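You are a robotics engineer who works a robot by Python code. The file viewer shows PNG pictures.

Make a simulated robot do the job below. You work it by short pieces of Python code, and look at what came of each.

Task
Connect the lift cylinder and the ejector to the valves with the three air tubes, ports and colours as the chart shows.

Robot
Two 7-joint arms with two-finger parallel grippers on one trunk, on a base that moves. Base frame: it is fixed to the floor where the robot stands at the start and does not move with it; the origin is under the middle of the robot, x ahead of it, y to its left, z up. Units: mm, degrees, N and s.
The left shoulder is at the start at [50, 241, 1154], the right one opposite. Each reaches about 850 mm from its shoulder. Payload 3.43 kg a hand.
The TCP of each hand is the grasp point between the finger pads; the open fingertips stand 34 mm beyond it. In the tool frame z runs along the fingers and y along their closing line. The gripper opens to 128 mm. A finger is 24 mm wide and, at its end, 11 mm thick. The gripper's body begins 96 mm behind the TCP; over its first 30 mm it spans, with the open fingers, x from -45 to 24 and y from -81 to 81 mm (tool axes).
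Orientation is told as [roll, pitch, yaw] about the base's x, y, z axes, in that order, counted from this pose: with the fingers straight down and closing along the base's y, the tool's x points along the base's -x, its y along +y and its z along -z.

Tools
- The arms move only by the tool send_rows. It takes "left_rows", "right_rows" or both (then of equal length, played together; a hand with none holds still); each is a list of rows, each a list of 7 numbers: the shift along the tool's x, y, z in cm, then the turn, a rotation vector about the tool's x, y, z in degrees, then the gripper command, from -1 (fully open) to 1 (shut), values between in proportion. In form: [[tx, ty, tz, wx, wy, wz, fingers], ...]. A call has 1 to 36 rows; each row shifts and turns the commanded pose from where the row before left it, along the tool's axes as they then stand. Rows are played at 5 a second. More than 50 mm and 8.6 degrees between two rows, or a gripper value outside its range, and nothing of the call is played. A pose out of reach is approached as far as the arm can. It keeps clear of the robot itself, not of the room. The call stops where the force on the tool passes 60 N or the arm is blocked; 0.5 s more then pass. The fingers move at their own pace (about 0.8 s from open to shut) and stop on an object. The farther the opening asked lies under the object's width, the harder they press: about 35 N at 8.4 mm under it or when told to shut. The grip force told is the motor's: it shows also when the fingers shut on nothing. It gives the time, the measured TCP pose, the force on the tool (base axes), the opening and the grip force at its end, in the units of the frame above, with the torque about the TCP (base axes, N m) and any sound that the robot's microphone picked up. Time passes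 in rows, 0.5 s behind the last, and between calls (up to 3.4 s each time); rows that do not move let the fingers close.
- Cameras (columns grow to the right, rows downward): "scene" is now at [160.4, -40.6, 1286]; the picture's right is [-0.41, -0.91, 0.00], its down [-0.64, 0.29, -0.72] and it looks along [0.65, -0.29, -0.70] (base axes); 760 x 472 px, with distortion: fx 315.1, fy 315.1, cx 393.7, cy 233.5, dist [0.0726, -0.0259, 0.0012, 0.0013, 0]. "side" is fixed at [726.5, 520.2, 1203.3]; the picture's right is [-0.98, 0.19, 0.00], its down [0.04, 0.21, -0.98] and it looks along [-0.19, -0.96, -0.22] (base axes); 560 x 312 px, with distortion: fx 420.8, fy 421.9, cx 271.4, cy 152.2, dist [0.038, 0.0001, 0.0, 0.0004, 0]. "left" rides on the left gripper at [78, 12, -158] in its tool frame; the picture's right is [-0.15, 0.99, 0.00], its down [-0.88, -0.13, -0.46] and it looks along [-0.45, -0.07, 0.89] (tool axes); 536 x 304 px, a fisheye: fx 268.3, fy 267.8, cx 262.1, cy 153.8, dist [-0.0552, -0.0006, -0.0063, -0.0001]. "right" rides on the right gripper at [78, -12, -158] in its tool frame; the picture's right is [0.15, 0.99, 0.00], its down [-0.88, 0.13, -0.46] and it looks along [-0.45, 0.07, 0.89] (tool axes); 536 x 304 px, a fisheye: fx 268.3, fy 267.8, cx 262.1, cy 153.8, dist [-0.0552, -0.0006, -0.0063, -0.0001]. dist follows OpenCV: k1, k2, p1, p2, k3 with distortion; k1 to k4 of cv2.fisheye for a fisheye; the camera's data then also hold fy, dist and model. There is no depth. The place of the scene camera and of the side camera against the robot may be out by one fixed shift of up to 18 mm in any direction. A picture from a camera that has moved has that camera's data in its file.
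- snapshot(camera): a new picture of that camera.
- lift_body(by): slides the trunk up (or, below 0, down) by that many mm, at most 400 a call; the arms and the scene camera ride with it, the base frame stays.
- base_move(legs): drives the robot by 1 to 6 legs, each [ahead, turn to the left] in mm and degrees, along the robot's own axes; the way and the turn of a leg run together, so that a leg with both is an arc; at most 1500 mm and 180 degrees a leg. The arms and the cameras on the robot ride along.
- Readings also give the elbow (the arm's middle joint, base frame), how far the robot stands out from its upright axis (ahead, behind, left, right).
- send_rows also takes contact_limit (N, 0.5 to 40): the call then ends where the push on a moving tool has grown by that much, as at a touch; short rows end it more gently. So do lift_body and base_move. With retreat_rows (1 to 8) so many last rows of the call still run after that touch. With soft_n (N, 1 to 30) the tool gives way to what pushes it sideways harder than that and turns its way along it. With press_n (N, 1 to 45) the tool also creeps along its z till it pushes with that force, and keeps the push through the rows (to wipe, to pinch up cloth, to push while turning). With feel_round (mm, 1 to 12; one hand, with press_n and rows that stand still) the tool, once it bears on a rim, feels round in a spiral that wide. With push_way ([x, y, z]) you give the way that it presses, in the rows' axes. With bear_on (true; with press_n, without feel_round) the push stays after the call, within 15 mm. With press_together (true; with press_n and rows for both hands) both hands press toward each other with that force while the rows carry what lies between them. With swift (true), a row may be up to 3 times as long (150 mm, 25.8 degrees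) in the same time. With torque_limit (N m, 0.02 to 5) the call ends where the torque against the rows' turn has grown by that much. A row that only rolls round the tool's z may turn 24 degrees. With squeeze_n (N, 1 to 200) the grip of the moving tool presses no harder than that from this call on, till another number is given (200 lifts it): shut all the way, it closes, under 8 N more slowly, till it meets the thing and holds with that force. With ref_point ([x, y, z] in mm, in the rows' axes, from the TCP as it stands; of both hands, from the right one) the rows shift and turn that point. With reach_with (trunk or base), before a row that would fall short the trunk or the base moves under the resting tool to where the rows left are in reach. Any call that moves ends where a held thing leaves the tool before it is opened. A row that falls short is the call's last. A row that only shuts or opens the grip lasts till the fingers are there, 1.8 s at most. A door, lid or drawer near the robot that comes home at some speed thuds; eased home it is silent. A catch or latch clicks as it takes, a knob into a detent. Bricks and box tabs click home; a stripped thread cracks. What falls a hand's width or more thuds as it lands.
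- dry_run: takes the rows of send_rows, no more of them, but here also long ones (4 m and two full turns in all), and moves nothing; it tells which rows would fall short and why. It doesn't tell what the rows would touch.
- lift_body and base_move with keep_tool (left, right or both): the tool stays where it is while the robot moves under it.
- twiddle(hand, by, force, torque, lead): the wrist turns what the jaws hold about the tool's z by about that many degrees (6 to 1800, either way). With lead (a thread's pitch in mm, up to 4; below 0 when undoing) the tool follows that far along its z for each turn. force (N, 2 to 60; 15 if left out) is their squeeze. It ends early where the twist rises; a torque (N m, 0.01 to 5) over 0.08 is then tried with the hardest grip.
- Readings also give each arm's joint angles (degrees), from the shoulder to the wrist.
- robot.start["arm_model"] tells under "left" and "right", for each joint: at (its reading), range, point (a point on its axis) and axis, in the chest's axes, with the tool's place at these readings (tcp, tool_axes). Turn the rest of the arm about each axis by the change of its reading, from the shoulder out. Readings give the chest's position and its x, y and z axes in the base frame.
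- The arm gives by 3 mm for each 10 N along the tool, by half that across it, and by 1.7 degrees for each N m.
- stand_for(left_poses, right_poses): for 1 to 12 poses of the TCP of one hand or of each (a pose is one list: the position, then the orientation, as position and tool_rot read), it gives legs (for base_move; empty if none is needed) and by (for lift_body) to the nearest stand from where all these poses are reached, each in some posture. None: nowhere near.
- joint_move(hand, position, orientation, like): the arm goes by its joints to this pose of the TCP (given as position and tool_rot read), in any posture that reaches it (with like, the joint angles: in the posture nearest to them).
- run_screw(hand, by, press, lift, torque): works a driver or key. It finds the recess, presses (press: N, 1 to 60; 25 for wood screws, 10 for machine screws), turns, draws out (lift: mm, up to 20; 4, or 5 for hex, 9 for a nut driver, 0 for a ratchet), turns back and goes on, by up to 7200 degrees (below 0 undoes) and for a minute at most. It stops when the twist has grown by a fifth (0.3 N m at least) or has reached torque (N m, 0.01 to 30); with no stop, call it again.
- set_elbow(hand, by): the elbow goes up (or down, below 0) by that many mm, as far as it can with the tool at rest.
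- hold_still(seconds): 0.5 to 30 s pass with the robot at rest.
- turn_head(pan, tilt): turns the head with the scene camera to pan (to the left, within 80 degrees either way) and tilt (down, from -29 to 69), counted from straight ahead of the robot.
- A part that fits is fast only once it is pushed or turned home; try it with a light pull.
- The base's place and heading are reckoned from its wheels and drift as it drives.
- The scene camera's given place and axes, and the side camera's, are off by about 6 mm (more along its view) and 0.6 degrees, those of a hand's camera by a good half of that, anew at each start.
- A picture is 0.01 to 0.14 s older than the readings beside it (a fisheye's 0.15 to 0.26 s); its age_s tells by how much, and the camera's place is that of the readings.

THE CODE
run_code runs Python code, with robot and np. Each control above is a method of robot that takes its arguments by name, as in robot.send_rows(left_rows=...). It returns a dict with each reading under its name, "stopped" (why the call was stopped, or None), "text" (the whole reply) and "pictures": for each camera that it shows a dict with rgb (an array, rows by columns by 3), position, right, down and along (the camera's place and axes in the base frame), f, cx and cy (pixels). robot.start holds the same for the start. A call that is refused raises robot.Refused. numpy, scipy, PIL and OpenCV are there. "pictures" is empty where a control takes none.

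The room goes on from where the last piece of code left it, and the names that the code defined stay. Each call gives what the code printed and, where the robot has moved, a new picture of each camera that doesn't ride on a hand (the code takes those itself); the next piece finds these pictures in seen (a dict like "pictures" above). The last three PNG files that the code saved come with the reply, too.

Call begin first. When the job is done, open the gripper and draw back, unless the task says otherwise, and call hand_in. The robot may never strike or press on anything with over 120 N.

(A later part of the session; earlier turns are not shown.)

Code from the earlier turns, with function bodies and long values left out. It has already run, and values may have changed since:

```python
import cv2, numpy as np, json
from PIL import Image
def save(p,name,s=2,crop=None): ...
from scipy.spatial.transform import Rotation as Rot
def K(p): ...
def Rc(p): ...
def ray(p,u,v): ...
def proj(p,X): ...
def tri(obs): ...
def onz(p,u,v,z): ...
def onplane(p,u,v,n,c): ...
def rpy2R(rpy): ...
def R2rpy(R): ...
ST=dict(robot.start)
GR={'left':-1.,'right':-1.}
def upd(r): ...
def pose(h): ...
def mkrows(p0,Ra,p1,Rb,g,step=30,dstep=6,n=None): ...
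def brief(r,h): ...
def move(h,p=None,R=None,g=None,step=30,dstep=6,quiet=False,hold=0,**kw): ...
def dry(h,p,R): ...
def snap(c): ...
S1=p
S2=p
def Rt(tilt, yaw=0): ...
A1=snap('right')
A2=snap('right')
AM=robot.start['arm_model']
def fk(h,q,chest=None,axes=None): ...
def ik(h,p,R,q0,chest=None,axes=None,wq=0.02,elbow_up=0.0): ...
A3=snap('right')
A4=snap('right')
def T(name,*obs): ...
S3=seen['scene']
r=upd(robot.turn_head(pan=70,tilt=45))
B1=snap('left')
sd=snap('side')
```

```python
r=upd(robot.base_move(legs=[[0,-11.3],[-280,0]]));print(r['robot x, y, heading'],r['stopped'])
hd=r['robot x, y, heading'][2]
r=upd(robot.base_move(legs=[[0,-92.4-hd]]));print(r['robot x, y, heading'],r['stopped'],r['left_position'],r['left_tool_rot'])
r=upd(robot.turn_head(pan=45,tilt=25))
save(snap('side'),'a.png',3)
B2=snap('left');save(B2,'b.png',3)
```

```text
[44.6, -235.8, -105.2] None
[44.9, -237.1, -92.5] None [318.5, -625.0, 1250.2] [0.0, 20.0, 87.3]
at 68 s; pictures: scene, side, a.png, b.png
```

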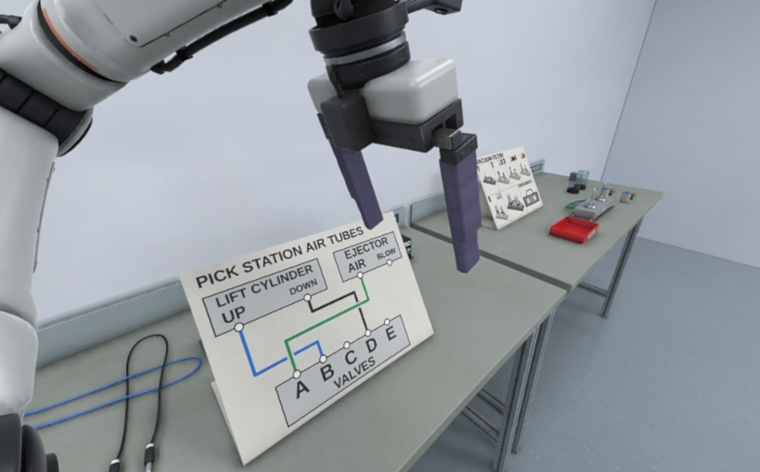

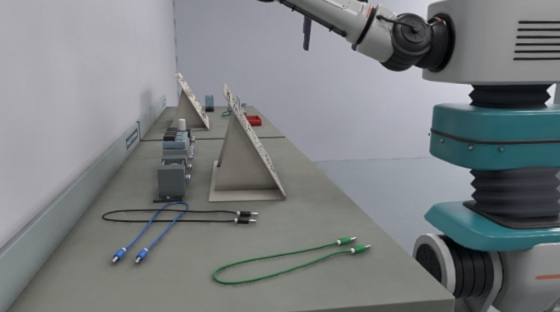

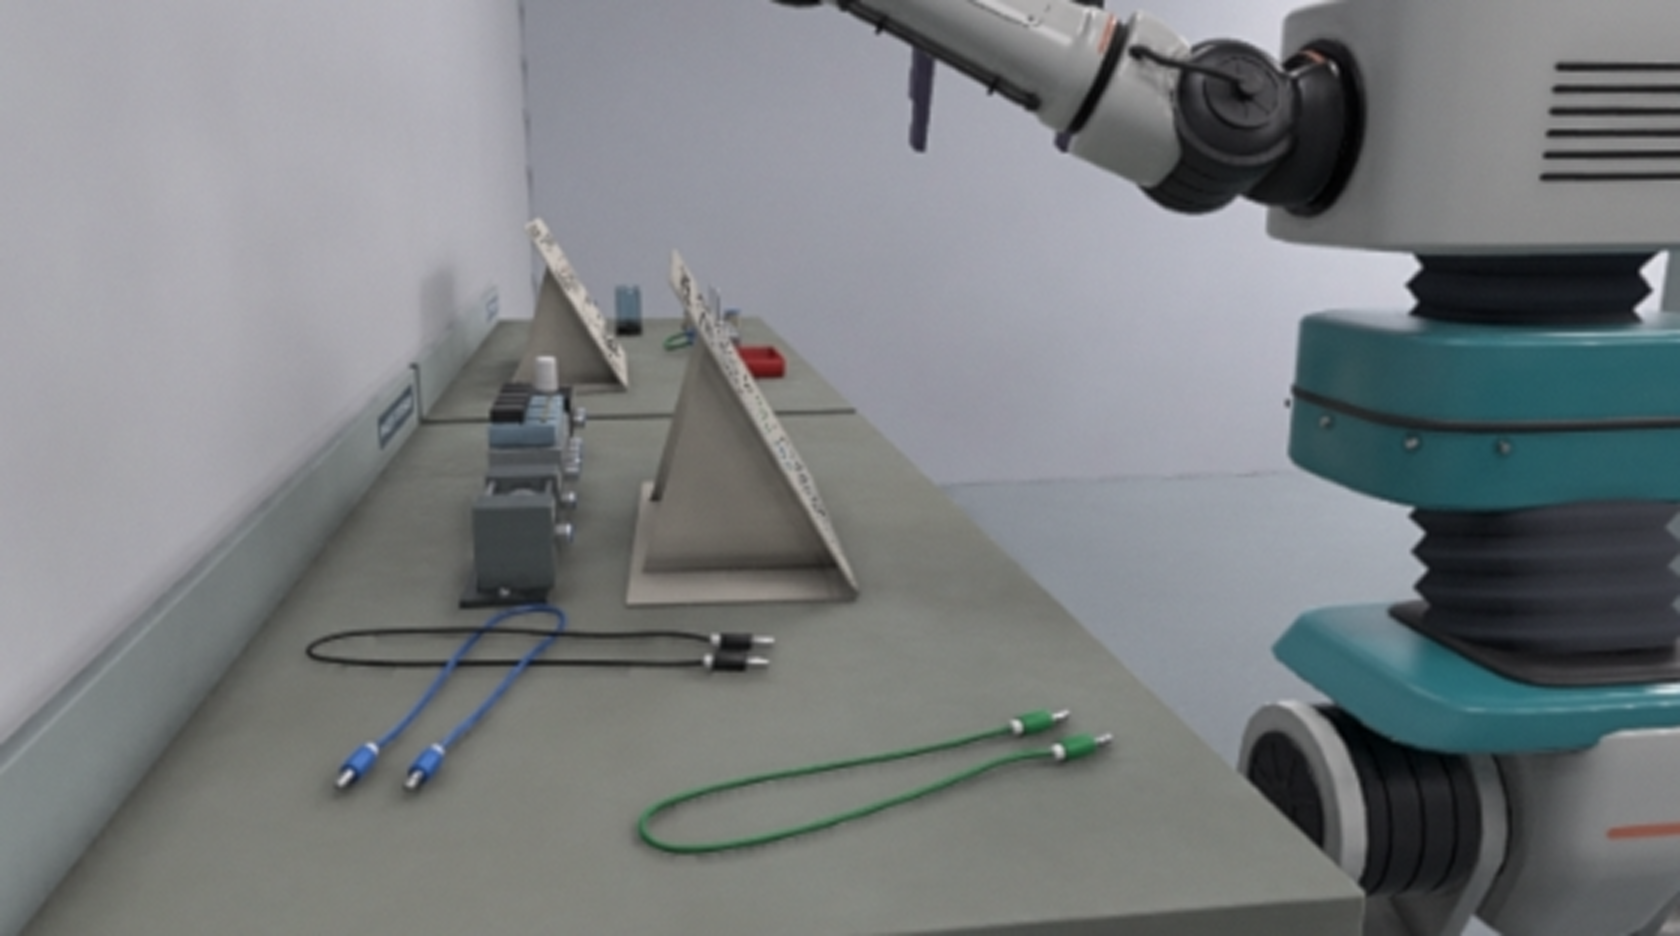

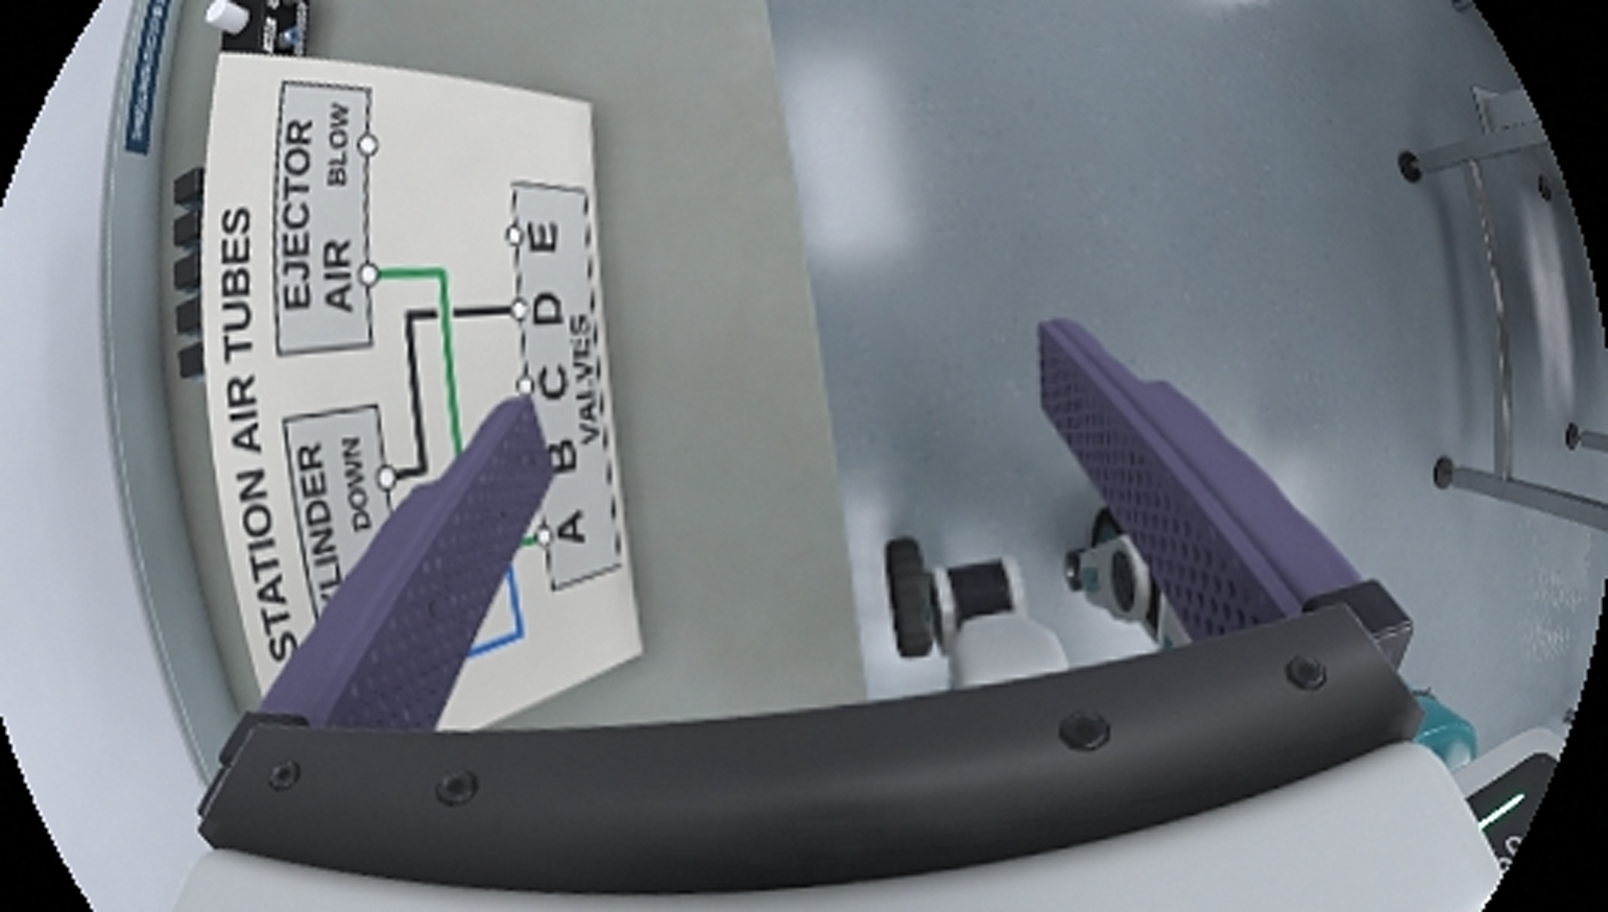

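```python
def jj(h='left'): print('   q',ST[h+'_joint angles'],'elbow',ST[h+'_elbow'],'chest',ST['chest position'],'base',ST['robot x, y, heading'])
r=move('left',[520,-620,1270],Rt(25,-95));jj()
B3=snap('left');save(B3,'a.png',3)
r=move('left',[650,-560,1250],Rt(25,-95));jj()
B4=snap('left');save(B4,'b.png',3)
```

```text
left t 70.4 pos [519.8, -619.1, 1270.7] rot [0.0, 24.9, 85.0] F [0.3, -0.2, 0.7] T [-0.02, -0.02, 0.0] w 127.9 gf 0.2 stop None
    left joints allow a turn about the tool's z of: [180.0, -150.0]
   q [154.3, 86.0, -104.5, 100.0, -81.4, 113.6, 13.3] elbow [594.0, -331.9, 1257.1] chest [45.8, -236.9, 1222.4] base [44.9, -237.1, -92.5]
left t 71.3 pos [547.8, -609.3, 1265.5] rot [0.2, 25.0, 85.0] F [-0.5, -0.2, 0.2] T [0.01, 0.02, 0.01] w 127.9 gf 0.0 stop None
    left hand out of reach, approached as far as the arm can: row 2 (row 2: joint 1, 6 at its end (1 is at the shoulder); short by 29.0 mm and 0.0 degrees) | left joints allow a turn about the tool's z of: [180.0, -160.0]
   q [154.3, 88.7, -103.0, 98.0, -83.9, 115.7, 8.5] elbow [590.4, -325.6, 1246.6] chest [46.1, -236.8, 1222.4] base [44.9, -237.1, -92.5]
at 71 s; pictures: scene, side, a.png, b.png
```

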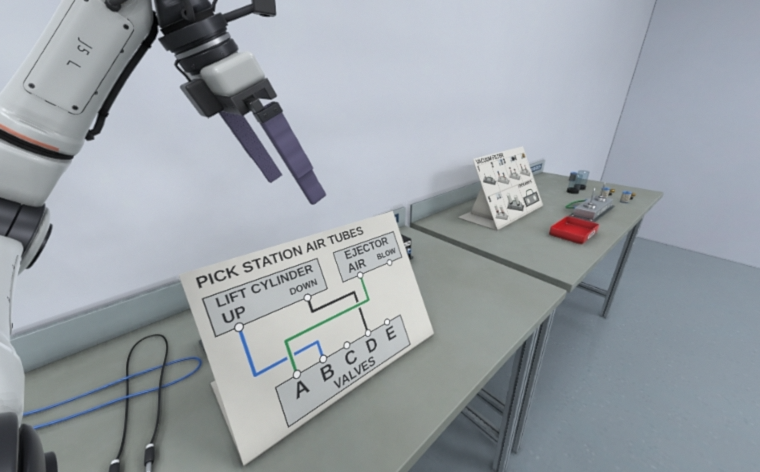

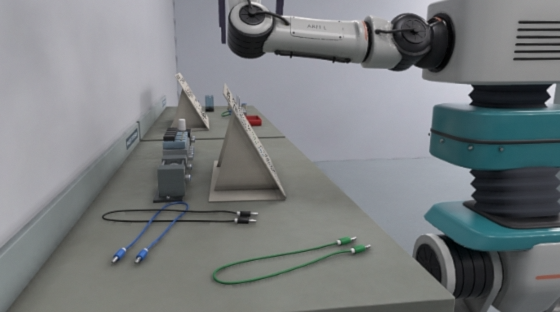

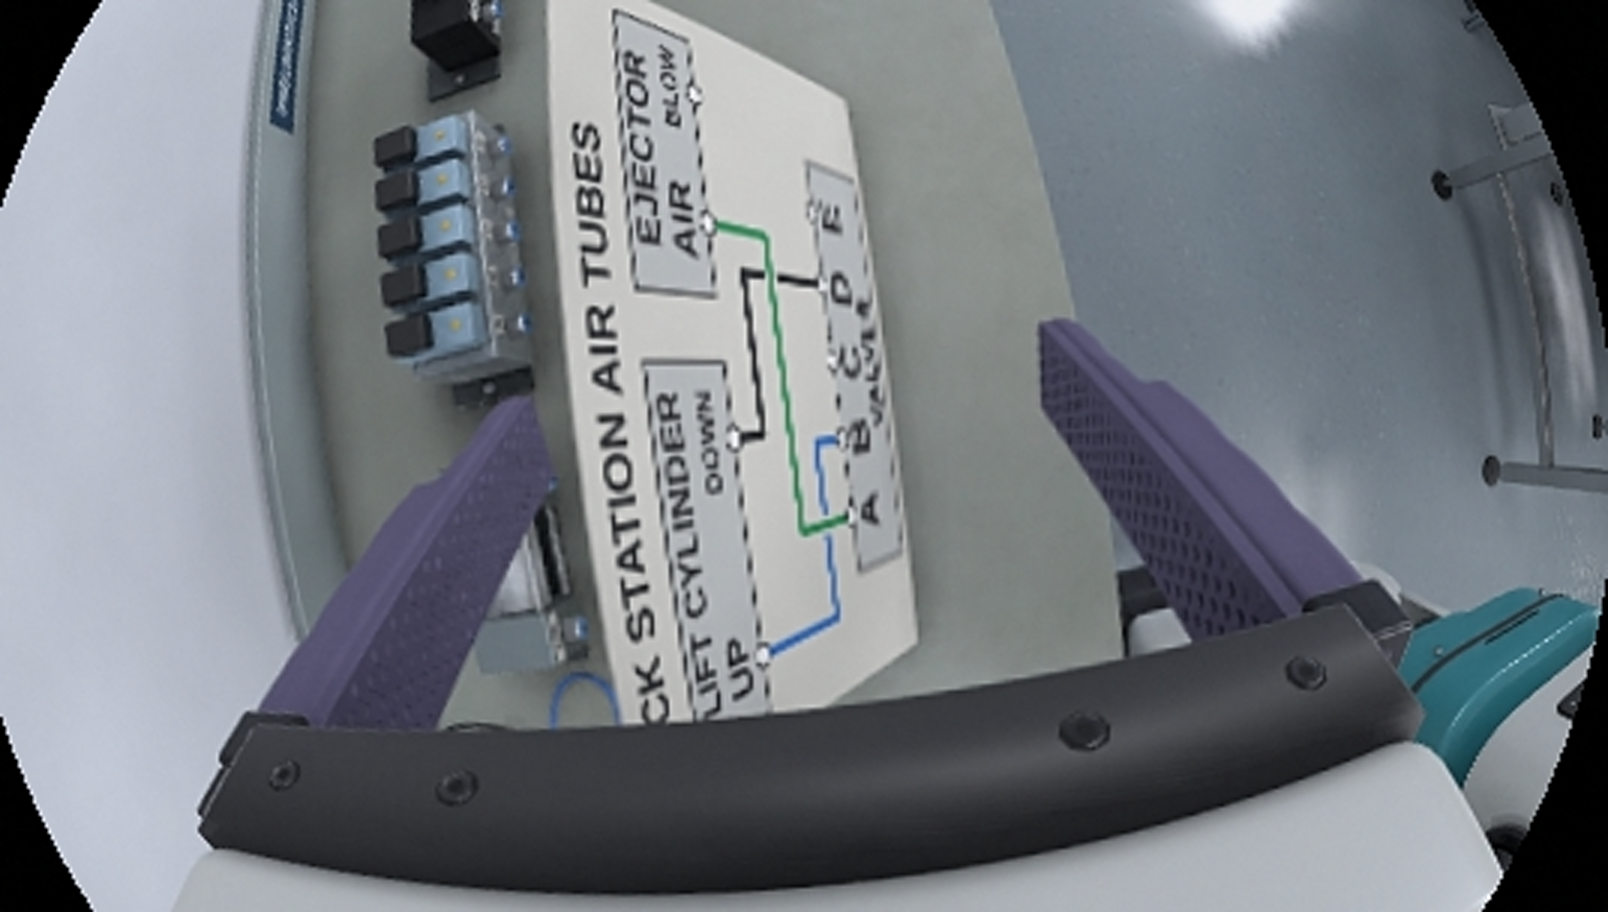

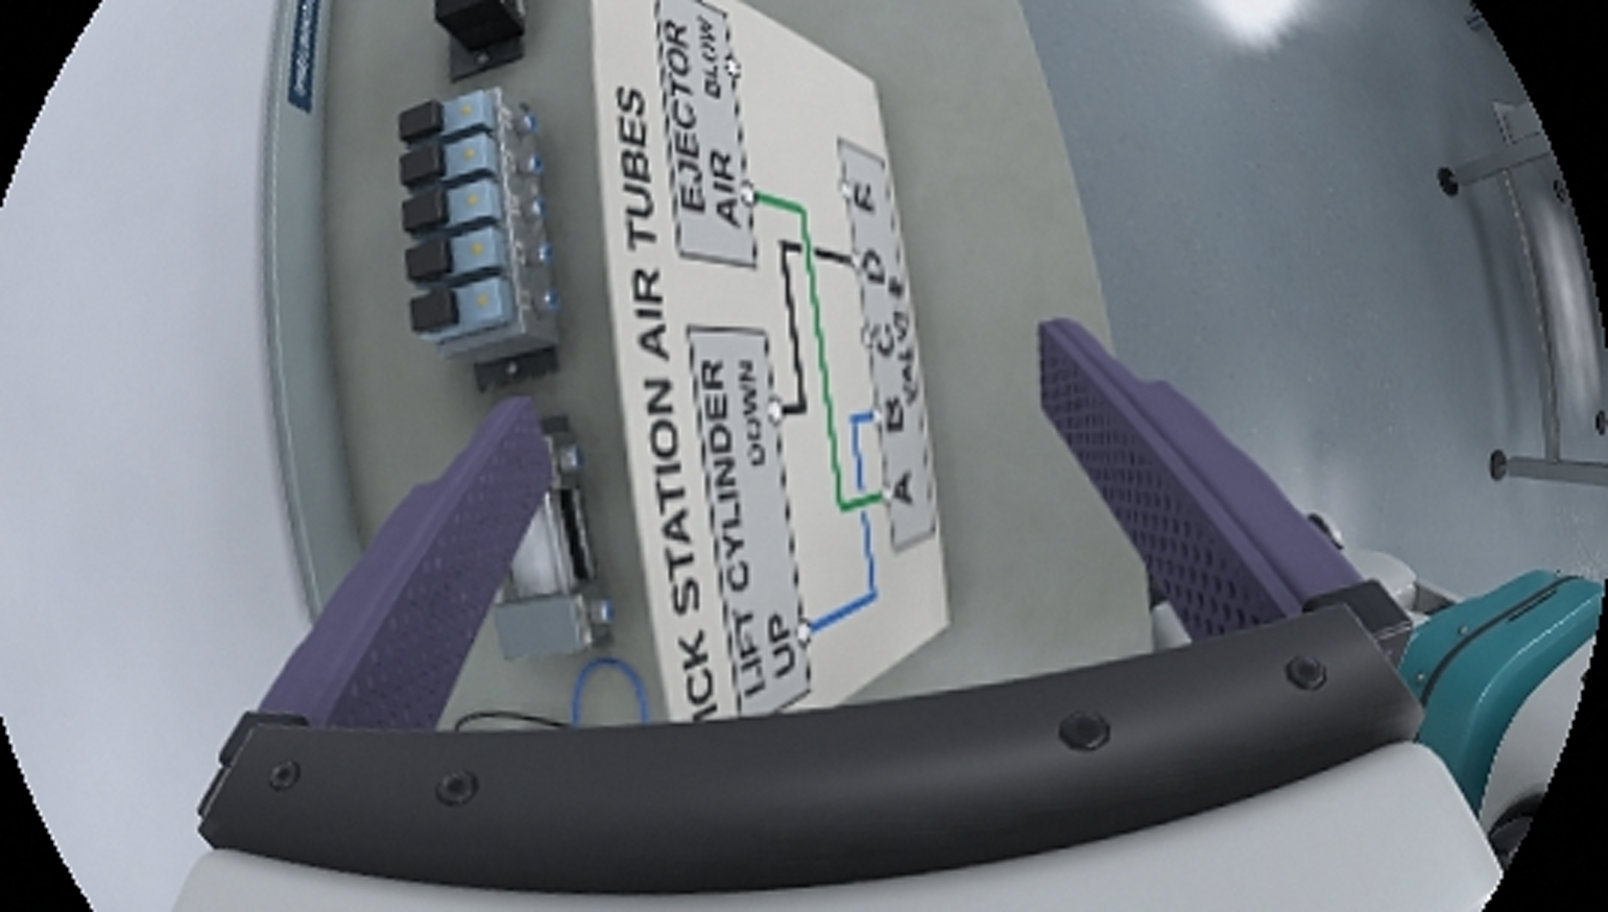

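```python
BR=T('botR',(B2,590,102),(B3,846,100),(B4,874,80))
BL=T('botL',(B2,642,653),(B3,917,643),(B4,948,624))
c1=T('AIRc',(B2,369,274),(B3,709,223),(B4,748,194))
c2=T('DOWNc',(B2,386,477),(B3,734,438),(B4,775,410))
c3=T('BLOWc',(B2,367,145),(B3,695,94),(B4,733,67))
c4=T('Ac',(B2,544,538),(B3,852,518),(B4,886,494))
c5=T('Ec',(B2,514,236),(B3,812,210),(B4,847,189))
c6=T('box1',(B2,278,353),(B3,635,289),(B4,679,256))
c7=T('box2',(B2,284,419),(B3,643,361),(B4,688,327))
P=np.array([BR,BL,c1,c2,c3,c4,c5,c6,c7]);cen=P.mean(0);n=np.linalg.svd(P-cen)[2][2];n*=np.sign(n[2])
print('n',n.round(3).tolist(),(P-cen)@n,'yaw',np.degrees(np.arctan2(-n[1],-n[0])),'lean',np.degrees(np.arcsin(n[2])))
TR=onplane(B2,219/3,53/3,n,n@cen);print('TR',TR)
for p,uv in [(B3,(555,250)),(B3,(610,680)),(B4,(600,200)),(B4,(660,690))]: print(onplane(p,uv[0]/3,uv[1]/3,n,n@cen))
S4=seen['scene'];print('TL',onplane(S4,180,274,n,n@cen),onplane(S4,393,211,n,n@cen))
CH=dict(n=n,cen=cen,BL=BL,BR=BR,TR=TR)
```

```text
botR [ 444.  -871.8  861.5] [0.2 1.6 1.4]
botL [ 484.8 -451.8  860.3] [0.3 1.1 1.3]
AIRc [ 552.3 -746.1 1026.8] [0.3 1.3 1.4]
DOWNc [ 563.7 -628.9 1027.2] [0.2 1.2 1.2]
BLOWc [ 544.3 -824.9 1028.9] [0.2 1.2 1.1]
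Ac [ 512.9 -563.7  927.7] [0.5 1.4 1.8]
Ec [ 492.9 -765.6  931. ] [0.9 0.8 0.6]
box1 [ 587.9 -707.7 1080.6] [0.5 1.3 1. ]
box2 [ 590.7 -672.9 1081.2] [0.2 1.  1.1]
n [-0.861, 0.087, 0.501] [-0.8  0.  -0.4  0.2  0.7 -0.2  1.1 -0.8  0.1] yaw -5.7706245069571604 lean 30.03637086799797
TR [ 592.9 -883.  1121.3]
[ 609.3 -724.1 1121.9]
[ 628.  -535.8 1121.2]
[ 610.5 -729.4 1124.7]
[ 631.3 -521.1 1124.4]
TL [ 639.6 -476.7 1130.9] [ 594.1 -900.3 1126.3]
at 71 s; pictures: none, as the robot has not moved
```

```python
yawc=np.radians(-5.7)
fw=np.array([np.cos(yawc),np.sin(yawc),0]);lat=np.array([np.sin(yawc),-np.cos(yawc),0]);up=np.array([0,0,1.])
nC=-fw*np.cos(np.radians(30))+up*.5; dC=-fw*.5-up*np.cos(np.radians(30))
topC=TR-lat*211
def Rchart(phi):
    z=np.cos(np.radians(phi))*dC+np.sin(np.radians(phi))*lat
    x=-np.sin(np.radians(phi))*dC+np.cos(np.radians(phi))*lat
    return np.array([x,np.cross(z,x),z]).T
print(topC,nC.round(2).tolist(),Rchart(30).round(2).tolist())
def sweep(h,p,R,chest=None,axes=None,N=25,seed=0):
    rg=np.array(AM[h]['range']);rs=np.random.RandomState(seed);out=[]
    for i in range(N):
        q0=rg[:,0]+rs.rand(7)*(rg[:,1]-rg[:,0])
        q,e,pts=ik(h,np.array(p,float),R,q0,chest,axes,wq=0.001)
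        if e<0.5: out.append((min((q-rg[:,0]).min(),(rg[:,1]-q).min()),q,pts[3]))
    out.sort(key=lambda a:-a[0])
    for m,q,el in out[:8]: print('  margin %.0f'%m,q,'elbow',el)
    return out
for phi in (20,35):
    print(phi);sweep('left',topC+dC*12,Rchart(phi))
print('port');sweep('left',[680,-600,935],rpy2R([0,0,-2.4]))
print('black');sweep('left',[610,-350,892],rpy2R([0,0,190]));
```

```text
[ 613.9 -673.1 1121.3] [-0.86, 0.09, 0.5] [[0.16, -0.86, -0.48], [-0.89, 0.09, -0.45], [0.43, 0.5, -0.75]]
20
  margin 33 [-10.9 114.2 -13.4  62.1 -21.   81.8 -34.7] elbow [ 567.8 -350.2 1339.4]
  margin 28 [-14.2 119.3 -19.4  62.1 -11.3  80.3 -40. ] elbow [ 556.4 -361.4 1359. ]
  margin 24 [-11.   98.6  13.6  62.1 -48.4  91.  -21.5] elbow [ 589.5 -337.6 1268.7]
  margin 21 [-19.9 126.4 -27.8  62.1   3.2  79.7 -48.1] elbow [ 536.9 -383.5 1382.2]
  margin 20 [-36.   93.9  47.6  62.1 -57.2  95.4 -18.1] elbow [ 591.9 -340.9 1243.4]
  margin 17 [ 98.4  87.  -82.2  62.1 -61.7  97.9 -16.6] elbow [ 592.  -344.1 1230.3]
  margin 13 [ 49.7  84.  -25.8  62.1 -69.1 102.2 -14.7] elbow [ 590.6 -351.6 1209.6]
  margin 11 [ 45.   82.7 -18.8  62.1 -71.3 103.5 -14.1] elbow [ 589.7 -354.4 1203.5]
35
  margin 40 [ 33.7 107.1 -42.9  76.8 -31.7  68.5 -28.4] elbow [ 586.4 -277.3 1295.5]
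  margin 39 [ 31.7 107.8 -42.2  76.8 -30.2  68.  -29.2] elbow [ 585.4 -278.1 1299.7]
  margin 39 [ 31.2 108.  -42.   76.8 -29.8  67.9 -29.4] elbow [ 585.2 -278.3 1300.8]
  margin 36 [ 97.2  99.2 -85.1  76.8 -54.7  79.3 -16.4] elbow [ 595.3 -278.9 1220.2]
  margin 27 [-29.4  77.9  55.1  76.7 -67.8  88.3 -11.5] elbow [ 592.  -294.8 1174.1]
  margin 26 [  5.2 120.6 -39.4  76.7  -1.5  63.3 -47.2] elbow [ 558.1 -309.5 1370. ]
  margin 16 [ 34.3 106.9 -43.2  76.7 147.9 -68.6 151.9] elbow [ 586.7 -277.1 1294.2]
  margin 14 [ 31.5 107.9 -42.1  76.7 150.  -67.9 150.7] elbow [ 585.3 -278.2 1300.2]
port
  margin 42 [   3.1   97.6  -22.9   77.5  -77.8   72.6 -106.2] elbow [ 592.5 -325.4 1256.6]
  margin 37 [  34.4   93.3  -47.6   77.5  -84.4   77.8 -105.4] elbow [ 594.8 -318.3 1232.5]
  margin 37 [ 36.   93.2 -49.   77.5  95.5 -77.9  74.6] elbow [ 594.9 -318.2 1231.9]
  margin 36 [  53.7   92.6  -65.3   77.5  -85.9   79.  -105.2] elbow [ 595.1 -317.1 1226.7]
  margin 35 [  73.1   92.4  -83.6   77.5  -87.    79.9 -105.2] elbow [ 595.2 -316.2 1222.4]
  margin 35 [ 86.4  92.4 -96.2  77.5  92.3 -80.5  74.8] elbow [ 595.2 -315.7 1219.7]
  margin 27 [-22.1  82.   22.2  77.5  82.7 -88.4  74.5] elbow [ 592.7 -312.5 1182.1]
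  margin 27 [ 82.2  16.3  92.2  77.5 -82.6 -88.4  -4.2] elbow [ 379.8 -589.6 1181.8]
black
  margin 25 [123.4  36.6 110.3 119.3  82.2  42.5 -45.1] elbow [ 476.8 -506.6 1347.4]
  margin 25 [119.7  35.5 110.5 119.3  84.4  45.8 -45.7] elbow [ 471.6 -517.5 1335.8]
  margin 25 [ 91.4  26.6 109.1 119.3  98.8  72.2 -44.8] elbow [ 429.8 -571.4 1222.5]
  margin 25 [ 79.3  23.  107.  119.3 104.9  83.9 -42.3] elbow [ 412.7 -573.9 1165.2]
  margin 25 [ 78.2  22.7 106.8 119.4 -74.5 -85.  138. ] elbow [ 411.1 -573.4 1159.6]
  margin 25 [ 86.9  25.2 108.4 119.4 -78.9 -76.6 136. ] elbow [ 423.1 -574.  1201.2]
  margin 19 [ 66.7  19.7 104.  119.4 -68.2 -95.8 141.6] elbow [ 397.3 -561.4 1105.2]
  margin 15 [  0.8 131.8 -82.3 119.4 -27.6  14.3  44.3] elbow [ 529.2 -306.2 1414.3]
at 71 s; pictures: none, as the robot has not moved
```

```python
def jmove(h,p,R,q0):
    q2,e,pts=ik(h,np.array(p,float),R,q0);print('ik',q2,round(e,2),pts[3])
    if e>1: return
    try:
        r=upd(robot.joint_move(hand=h,position=list(map(float,p)),orientation=list(map(float,R2rpy(R))),like=list(map(float,q2))));brief(r,h);jj(h)
    except robot.Refused as ex: print('refused',ex)
p,R=pose('left')
jmove('left',p,R,[25,115,0,98,-50,85,0])
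Rg=Rchart(30);grip=topC+dC*14-nC*2
pre=grip-Rg[:,2]*120
print(pre);dry('left',pre,Rg)
```

```text
ik [ 35.2 120.8 -11.4  97.9 -58.6  86.4  -1.5] 0.0 [ 556.3 -233.8 1360.4]
left t 75.7 pos [548.2, -610.1, 1265.2] rot [0.2, 25.2, 85.1] F [-0.1, -0.2, 1.2] T [-0.03, -0.02, 0.02] w 127.9 gf 0.1 stop None
   q [36.0, 120.3, -12.0, 98.0, -59.2, 86.4, -1.4] elbow [557.0, -231.4, 1358.3] chest [46.0, -236.9, 1222.5] base [44.9, -237.1, -92.5]
[ 666.3 -618.  1198.2]
every row is in reach
at 76 s; pictures: scene, side
```

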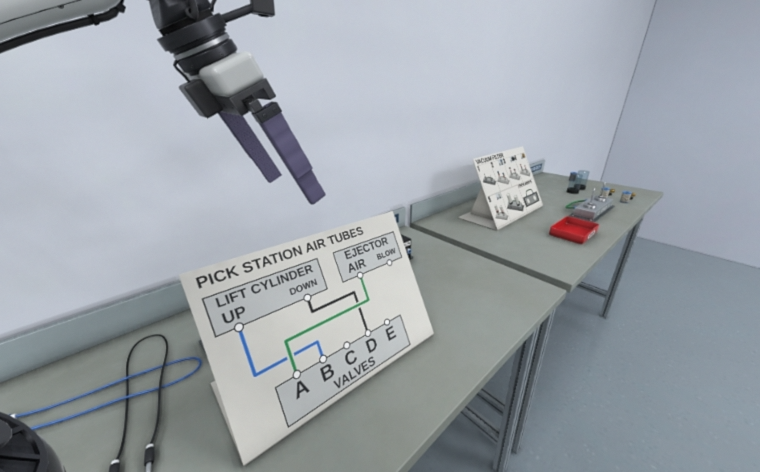

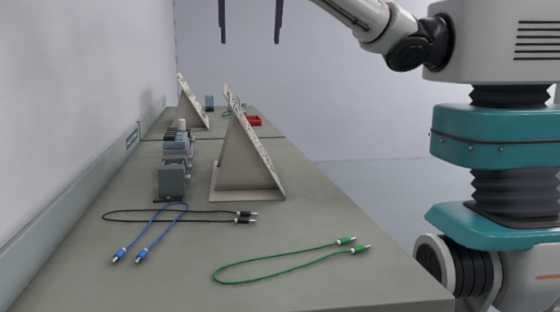

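```python
def gw(w): return float(np.clip(1-2*w/128.,-1,1))
r=move('left',pre,Rg,g=gw(50));jj()
r=move('left',grip-Rg[:,2]*70,Rg);jj()
C1=snap('left')
def mark(p,pts,name,s=3,crop=None,col=(255,0,0)):
    im=p['rgb'];x0=y0=0
    if crop: im=im[crop[1]:crop[3],crop[0]:crop[2]];x0,y0=crop[:2]
    im=cv2.resize(im,None,fx=s,fy=s,interpolation=cv2.INTER_CUBIC)
    for X in pts:
        u,v=proj(p,X);cv2.circle(im,(int(round((u-x0+.5)*s-.5)),int(round((v-y0+.5)*s-.5))),2,col,-1)
    Image.fromarray(im).save(name)
mark(C1,[topC+lat*k for k in range(-200,211,20)]+[BL,BR],'a.png')
```

```text
left t 77.3 pos [666.0, -617.6, 1198.4] rot [33.9, 25.3, 100.2] F [-0.3, -0.3, 0.1] T [-0.02, 0.01, -0.04] w 50.4 gf 0.1 stop None
    left joints allow a turn about the tool's z of: [150.0, -240.0]
   q [29.5, 100.1, -11.9, 53.7, -51.2, 101.8, -23.9] elbow [590.2, -298.2, 1279.8] chest [45.9, -237.1, 1223.0] base [45.0, -237.1, -92.5]
left t 78.0 pos [643.0, -642.1, 1160.5] rot [33.4, 25.6, 100.5] F [0.4, 0.1, -0.2] T [0.0, 0.0, 0.02] w 50.4 gf 0.0 stop None
    left joints allow a turn about the tool's z of: [150.0, -240.0]
   q [40.5, 100.9, -30.8, 63.6, -47.3, 90.9, -22.5] elbow [589.8, -290.7, 1268.3] chest [46.1, -237.3, 1223.0] base [44.9, -237.1, -92.5]
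at 78 s; pictures: scene, side, a.png
```

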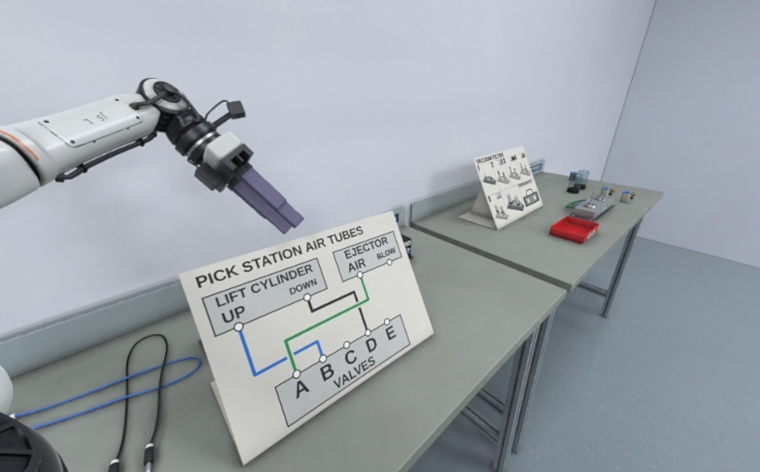

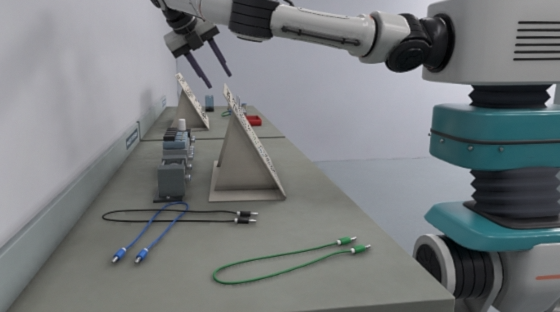

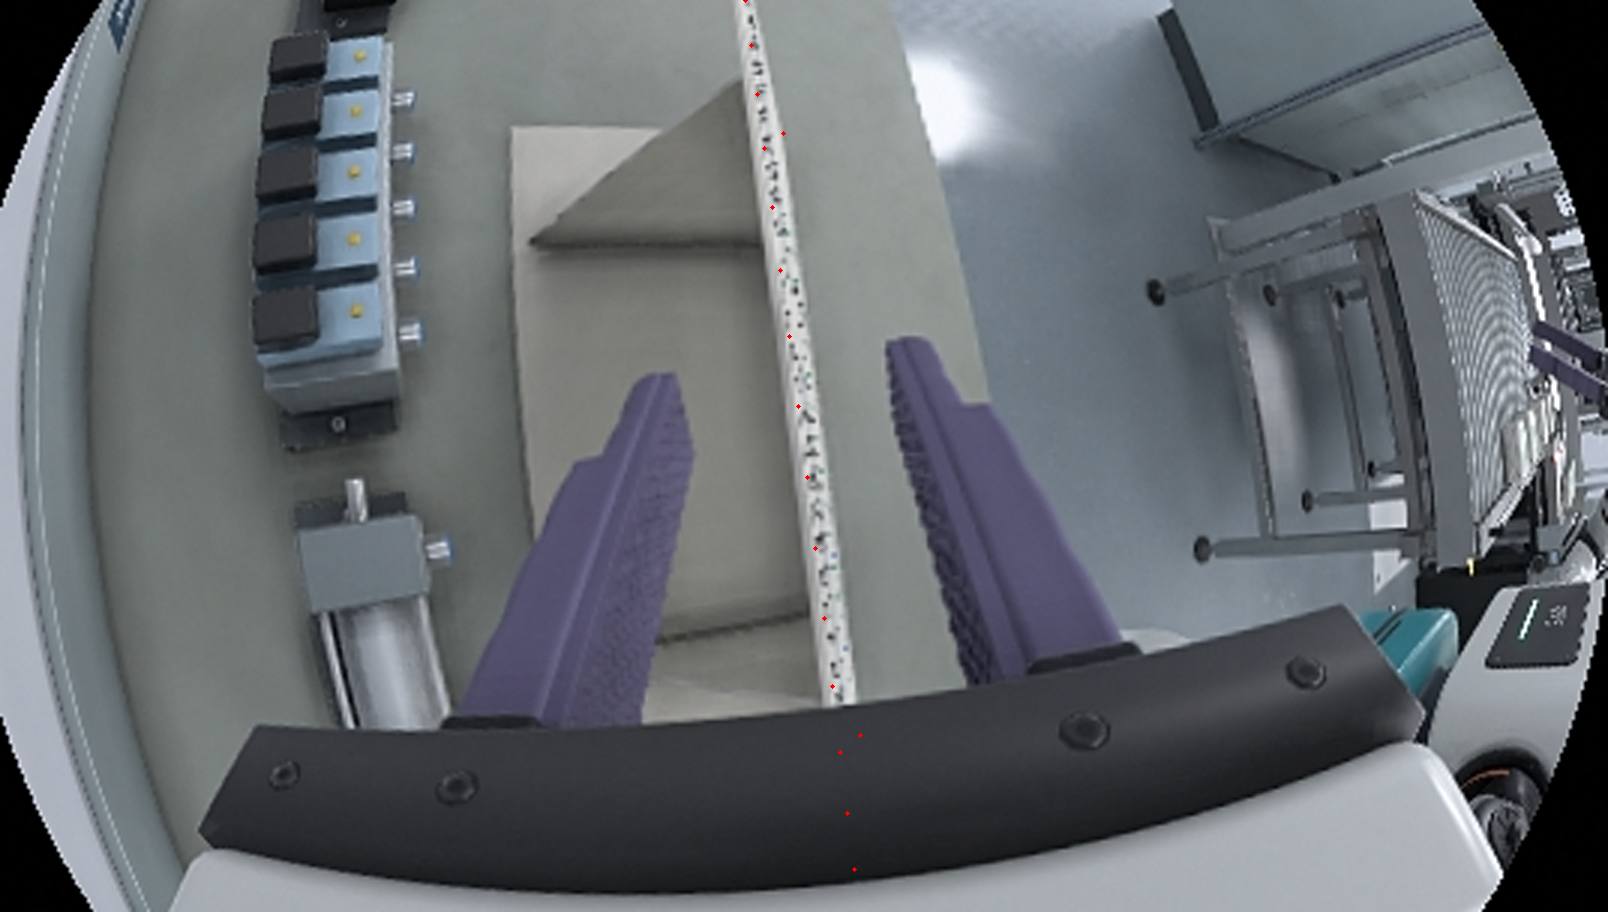

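```python
r=move('left',grip,Rg,contact_limit=4,step=15)
def fingers(h,g,n=3,**kw):
    GR[h]=g
    r=upd(robot.send_rows(**{h+'_rows':[[0,0,0,0,0,0,float(g)]]*n},**kw));brief(r,h);return r
def still(h='left',s=1.0):
    r=upd(robot.hold_still(seconds=s));brief(r,h);return r
if not r['stopped']:
    fingers('left',gw(14));save(snap('left'),'a.png',3)
    fingers('left',1.0,4)
    still()
    CHgrip=pose('left')
    r=move('left',pose('left')[0]+[0,0,6],None,contact_limit=14,step=1.5,hold=3)
    save(snap('left'),'b.png',3)
```

```text
left t 81.2 pos [608.2, -669.8, 1108.7] rot [33.7, 26.0, 100.7] F [0.4, -0.2, 0.2] T [0.02, 0.01, 0.01] w 50.4 gf 0.0 stop None
    left joints allow a turn about the tool's z of: [150.0, -250.0]
left t 82.6 pos [608.2, -669.8, 1108.8] rot [33.7, 26.0, 100.7] F [-0.9, -0.6, 0.0] T [-0.01, -0.03, 0.0] w 13.4 gf 0.0 stop None
    left joints allow a turn about the tool's z of: [150.0, -250.0]
left t 84.0 pos [608.4, -669.9, 1108.4] rot [33.7, 26.0, 100.5] F [-0.3, 0.5, 0.2] T [-0.04, -0.08, -0.01] w 2.7 gf 34.9 stop None
    left joints allow a turn about the tool's z of: [150.0, -250.0]
left t 85.0 pos [608.4, -669.9, 1108.3] rot [33.7, 26.0, 100.5] F [-0.9, 1.1, 1.1] T [-0.07, -0.05, 0.01] w 2.7 gf 34.8 stop None
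left t 86.6 pos [609.1, -671.5, 1113.1] rot [33.5, 25.9, 100.6] F [0.0, -0.3, -2.1] T [-0.01, -0.17, -0.01] w 2.7 gf 34.3 stop None
    left joints allow a turn about the tool's z of: [150.0, -250.0]
at 87 s; pictures: scene, side, a.png, b.png
```

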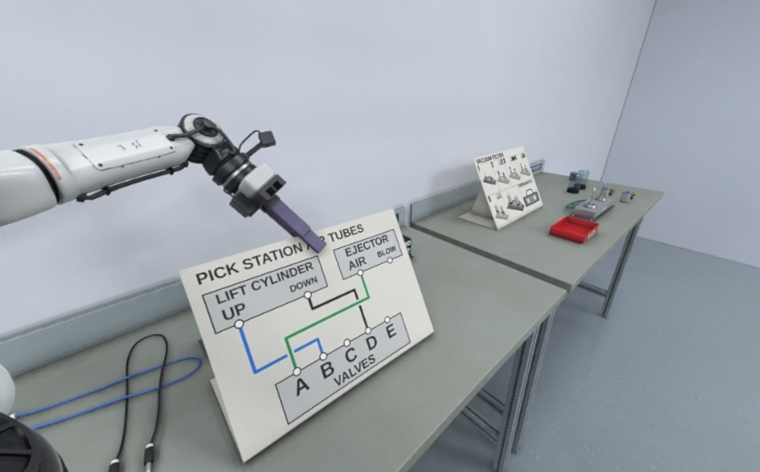

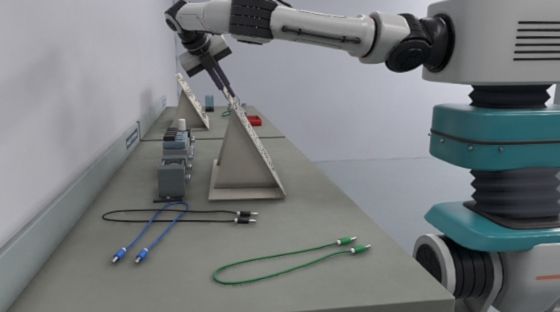

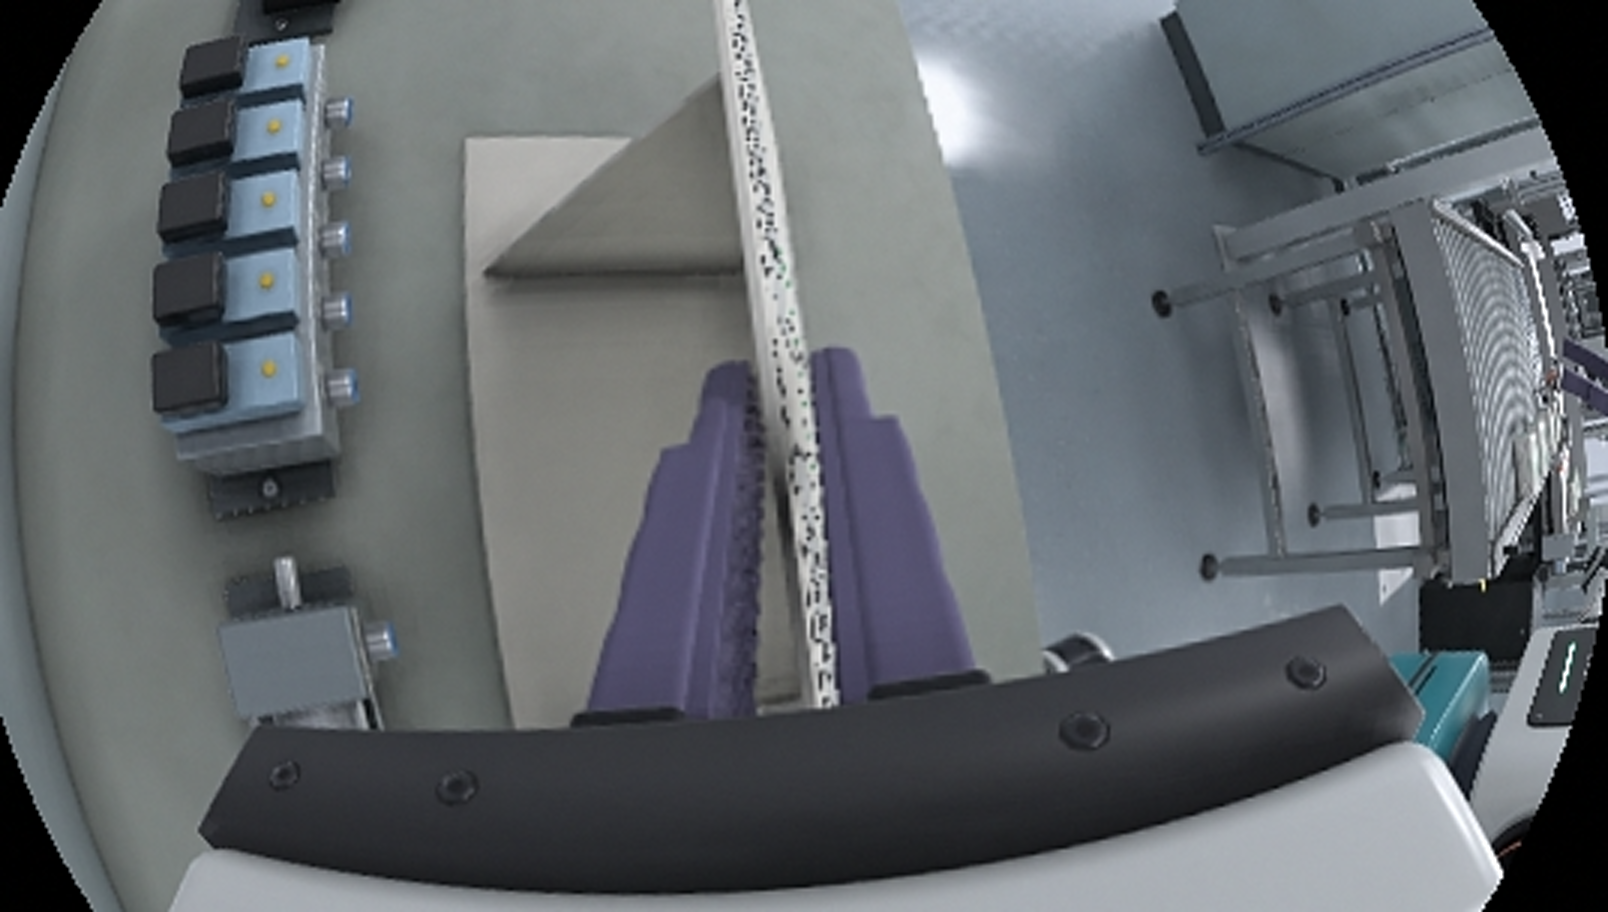

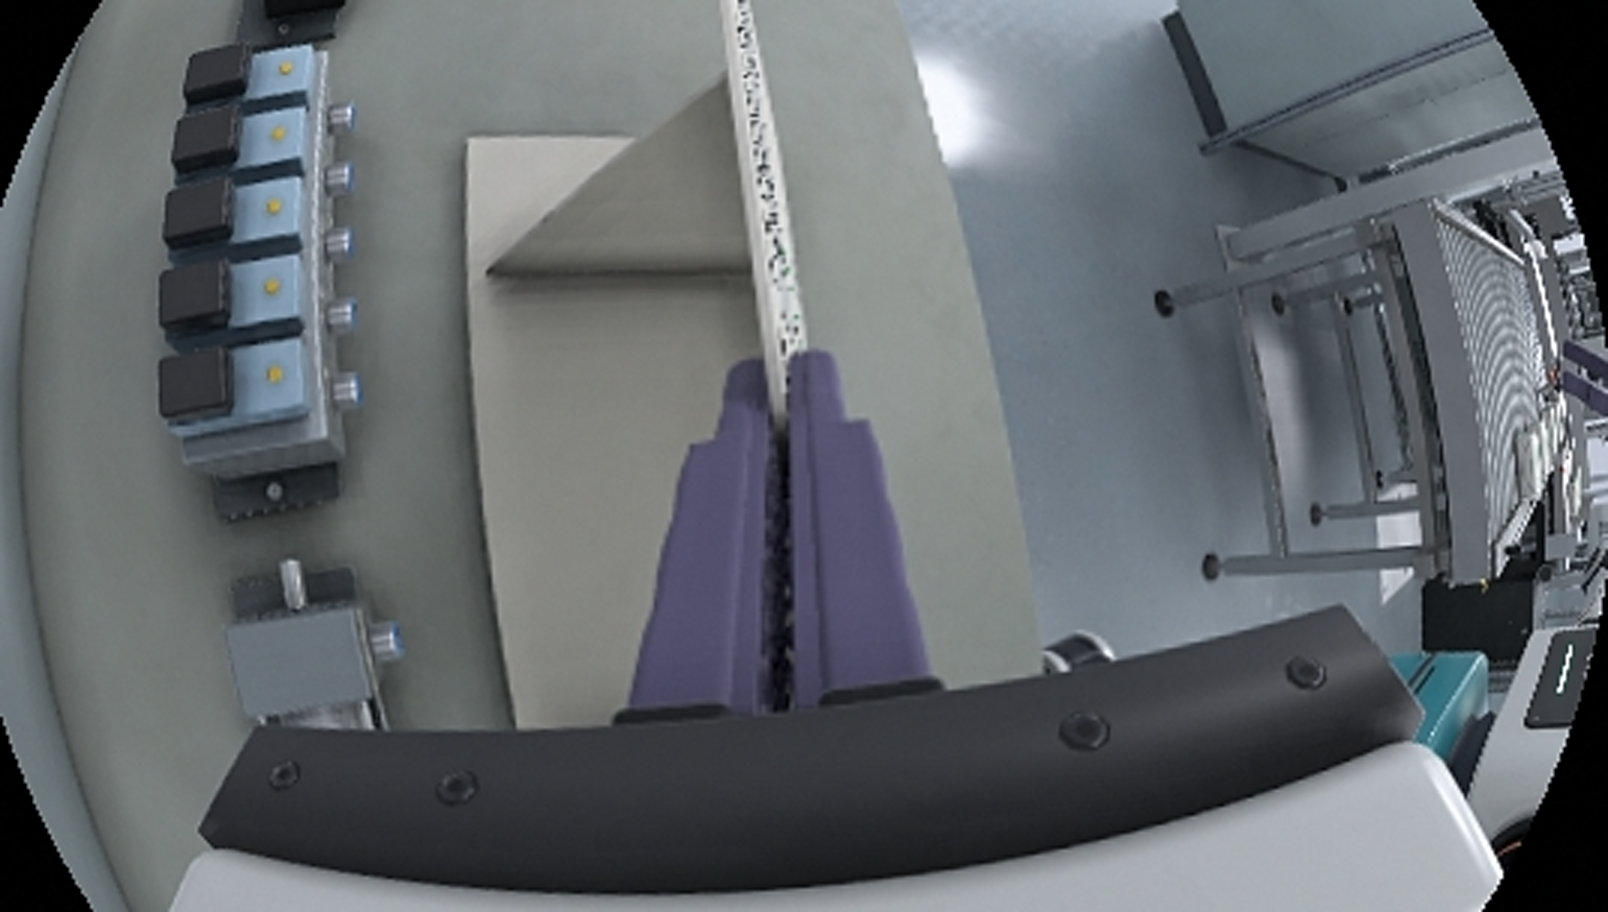

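```python
def Rz(a): return Rot.from_euler('z',a,degrees=True).as_matrix()
p0,R0c=CHgrip
r=move('left',p0+[0,0,22],R0c,step=6,contact_limit=6)
r=move('left',p0+[-100,0,22],Rz(3.2)@R0c,step=10,contact_limit=5,hold=2);jj()
C2=snap('left');save(C2,'a.png',3)
```

```text
left t 88.2 pos [608.8, -670.3, 1132.7] rot [34.0, 25.8, 100.3] F [0.3, -0.4, -2.6] T [0.04, -0.17, -0.01] w 2.7 gf 35.8 stop None
    left joints allow a turn about the tool's z of: [150.0, -250.0]
left t 92.7 pos [507.5, -669.1, 1129.4] rot [33.9, 25.9, 103.8] F [-0.1, -0.3, -1.9] T [-0.02, -0.14, 0.0] w 2.7 gf 34.5 stop None
    left joints allow a turn about the tool's z of: [170.0, -230.0]
   q [42.1, 110.2, -42.2, 98.8, -42.3, 61.9, -5.6] elbow [581.0, -253.5, 1304.4] chest [46.2, -237.3, 1223.0] base [44.9, -237.1, -92.5]
at 93 s; pictures: scene, side, a.png
```

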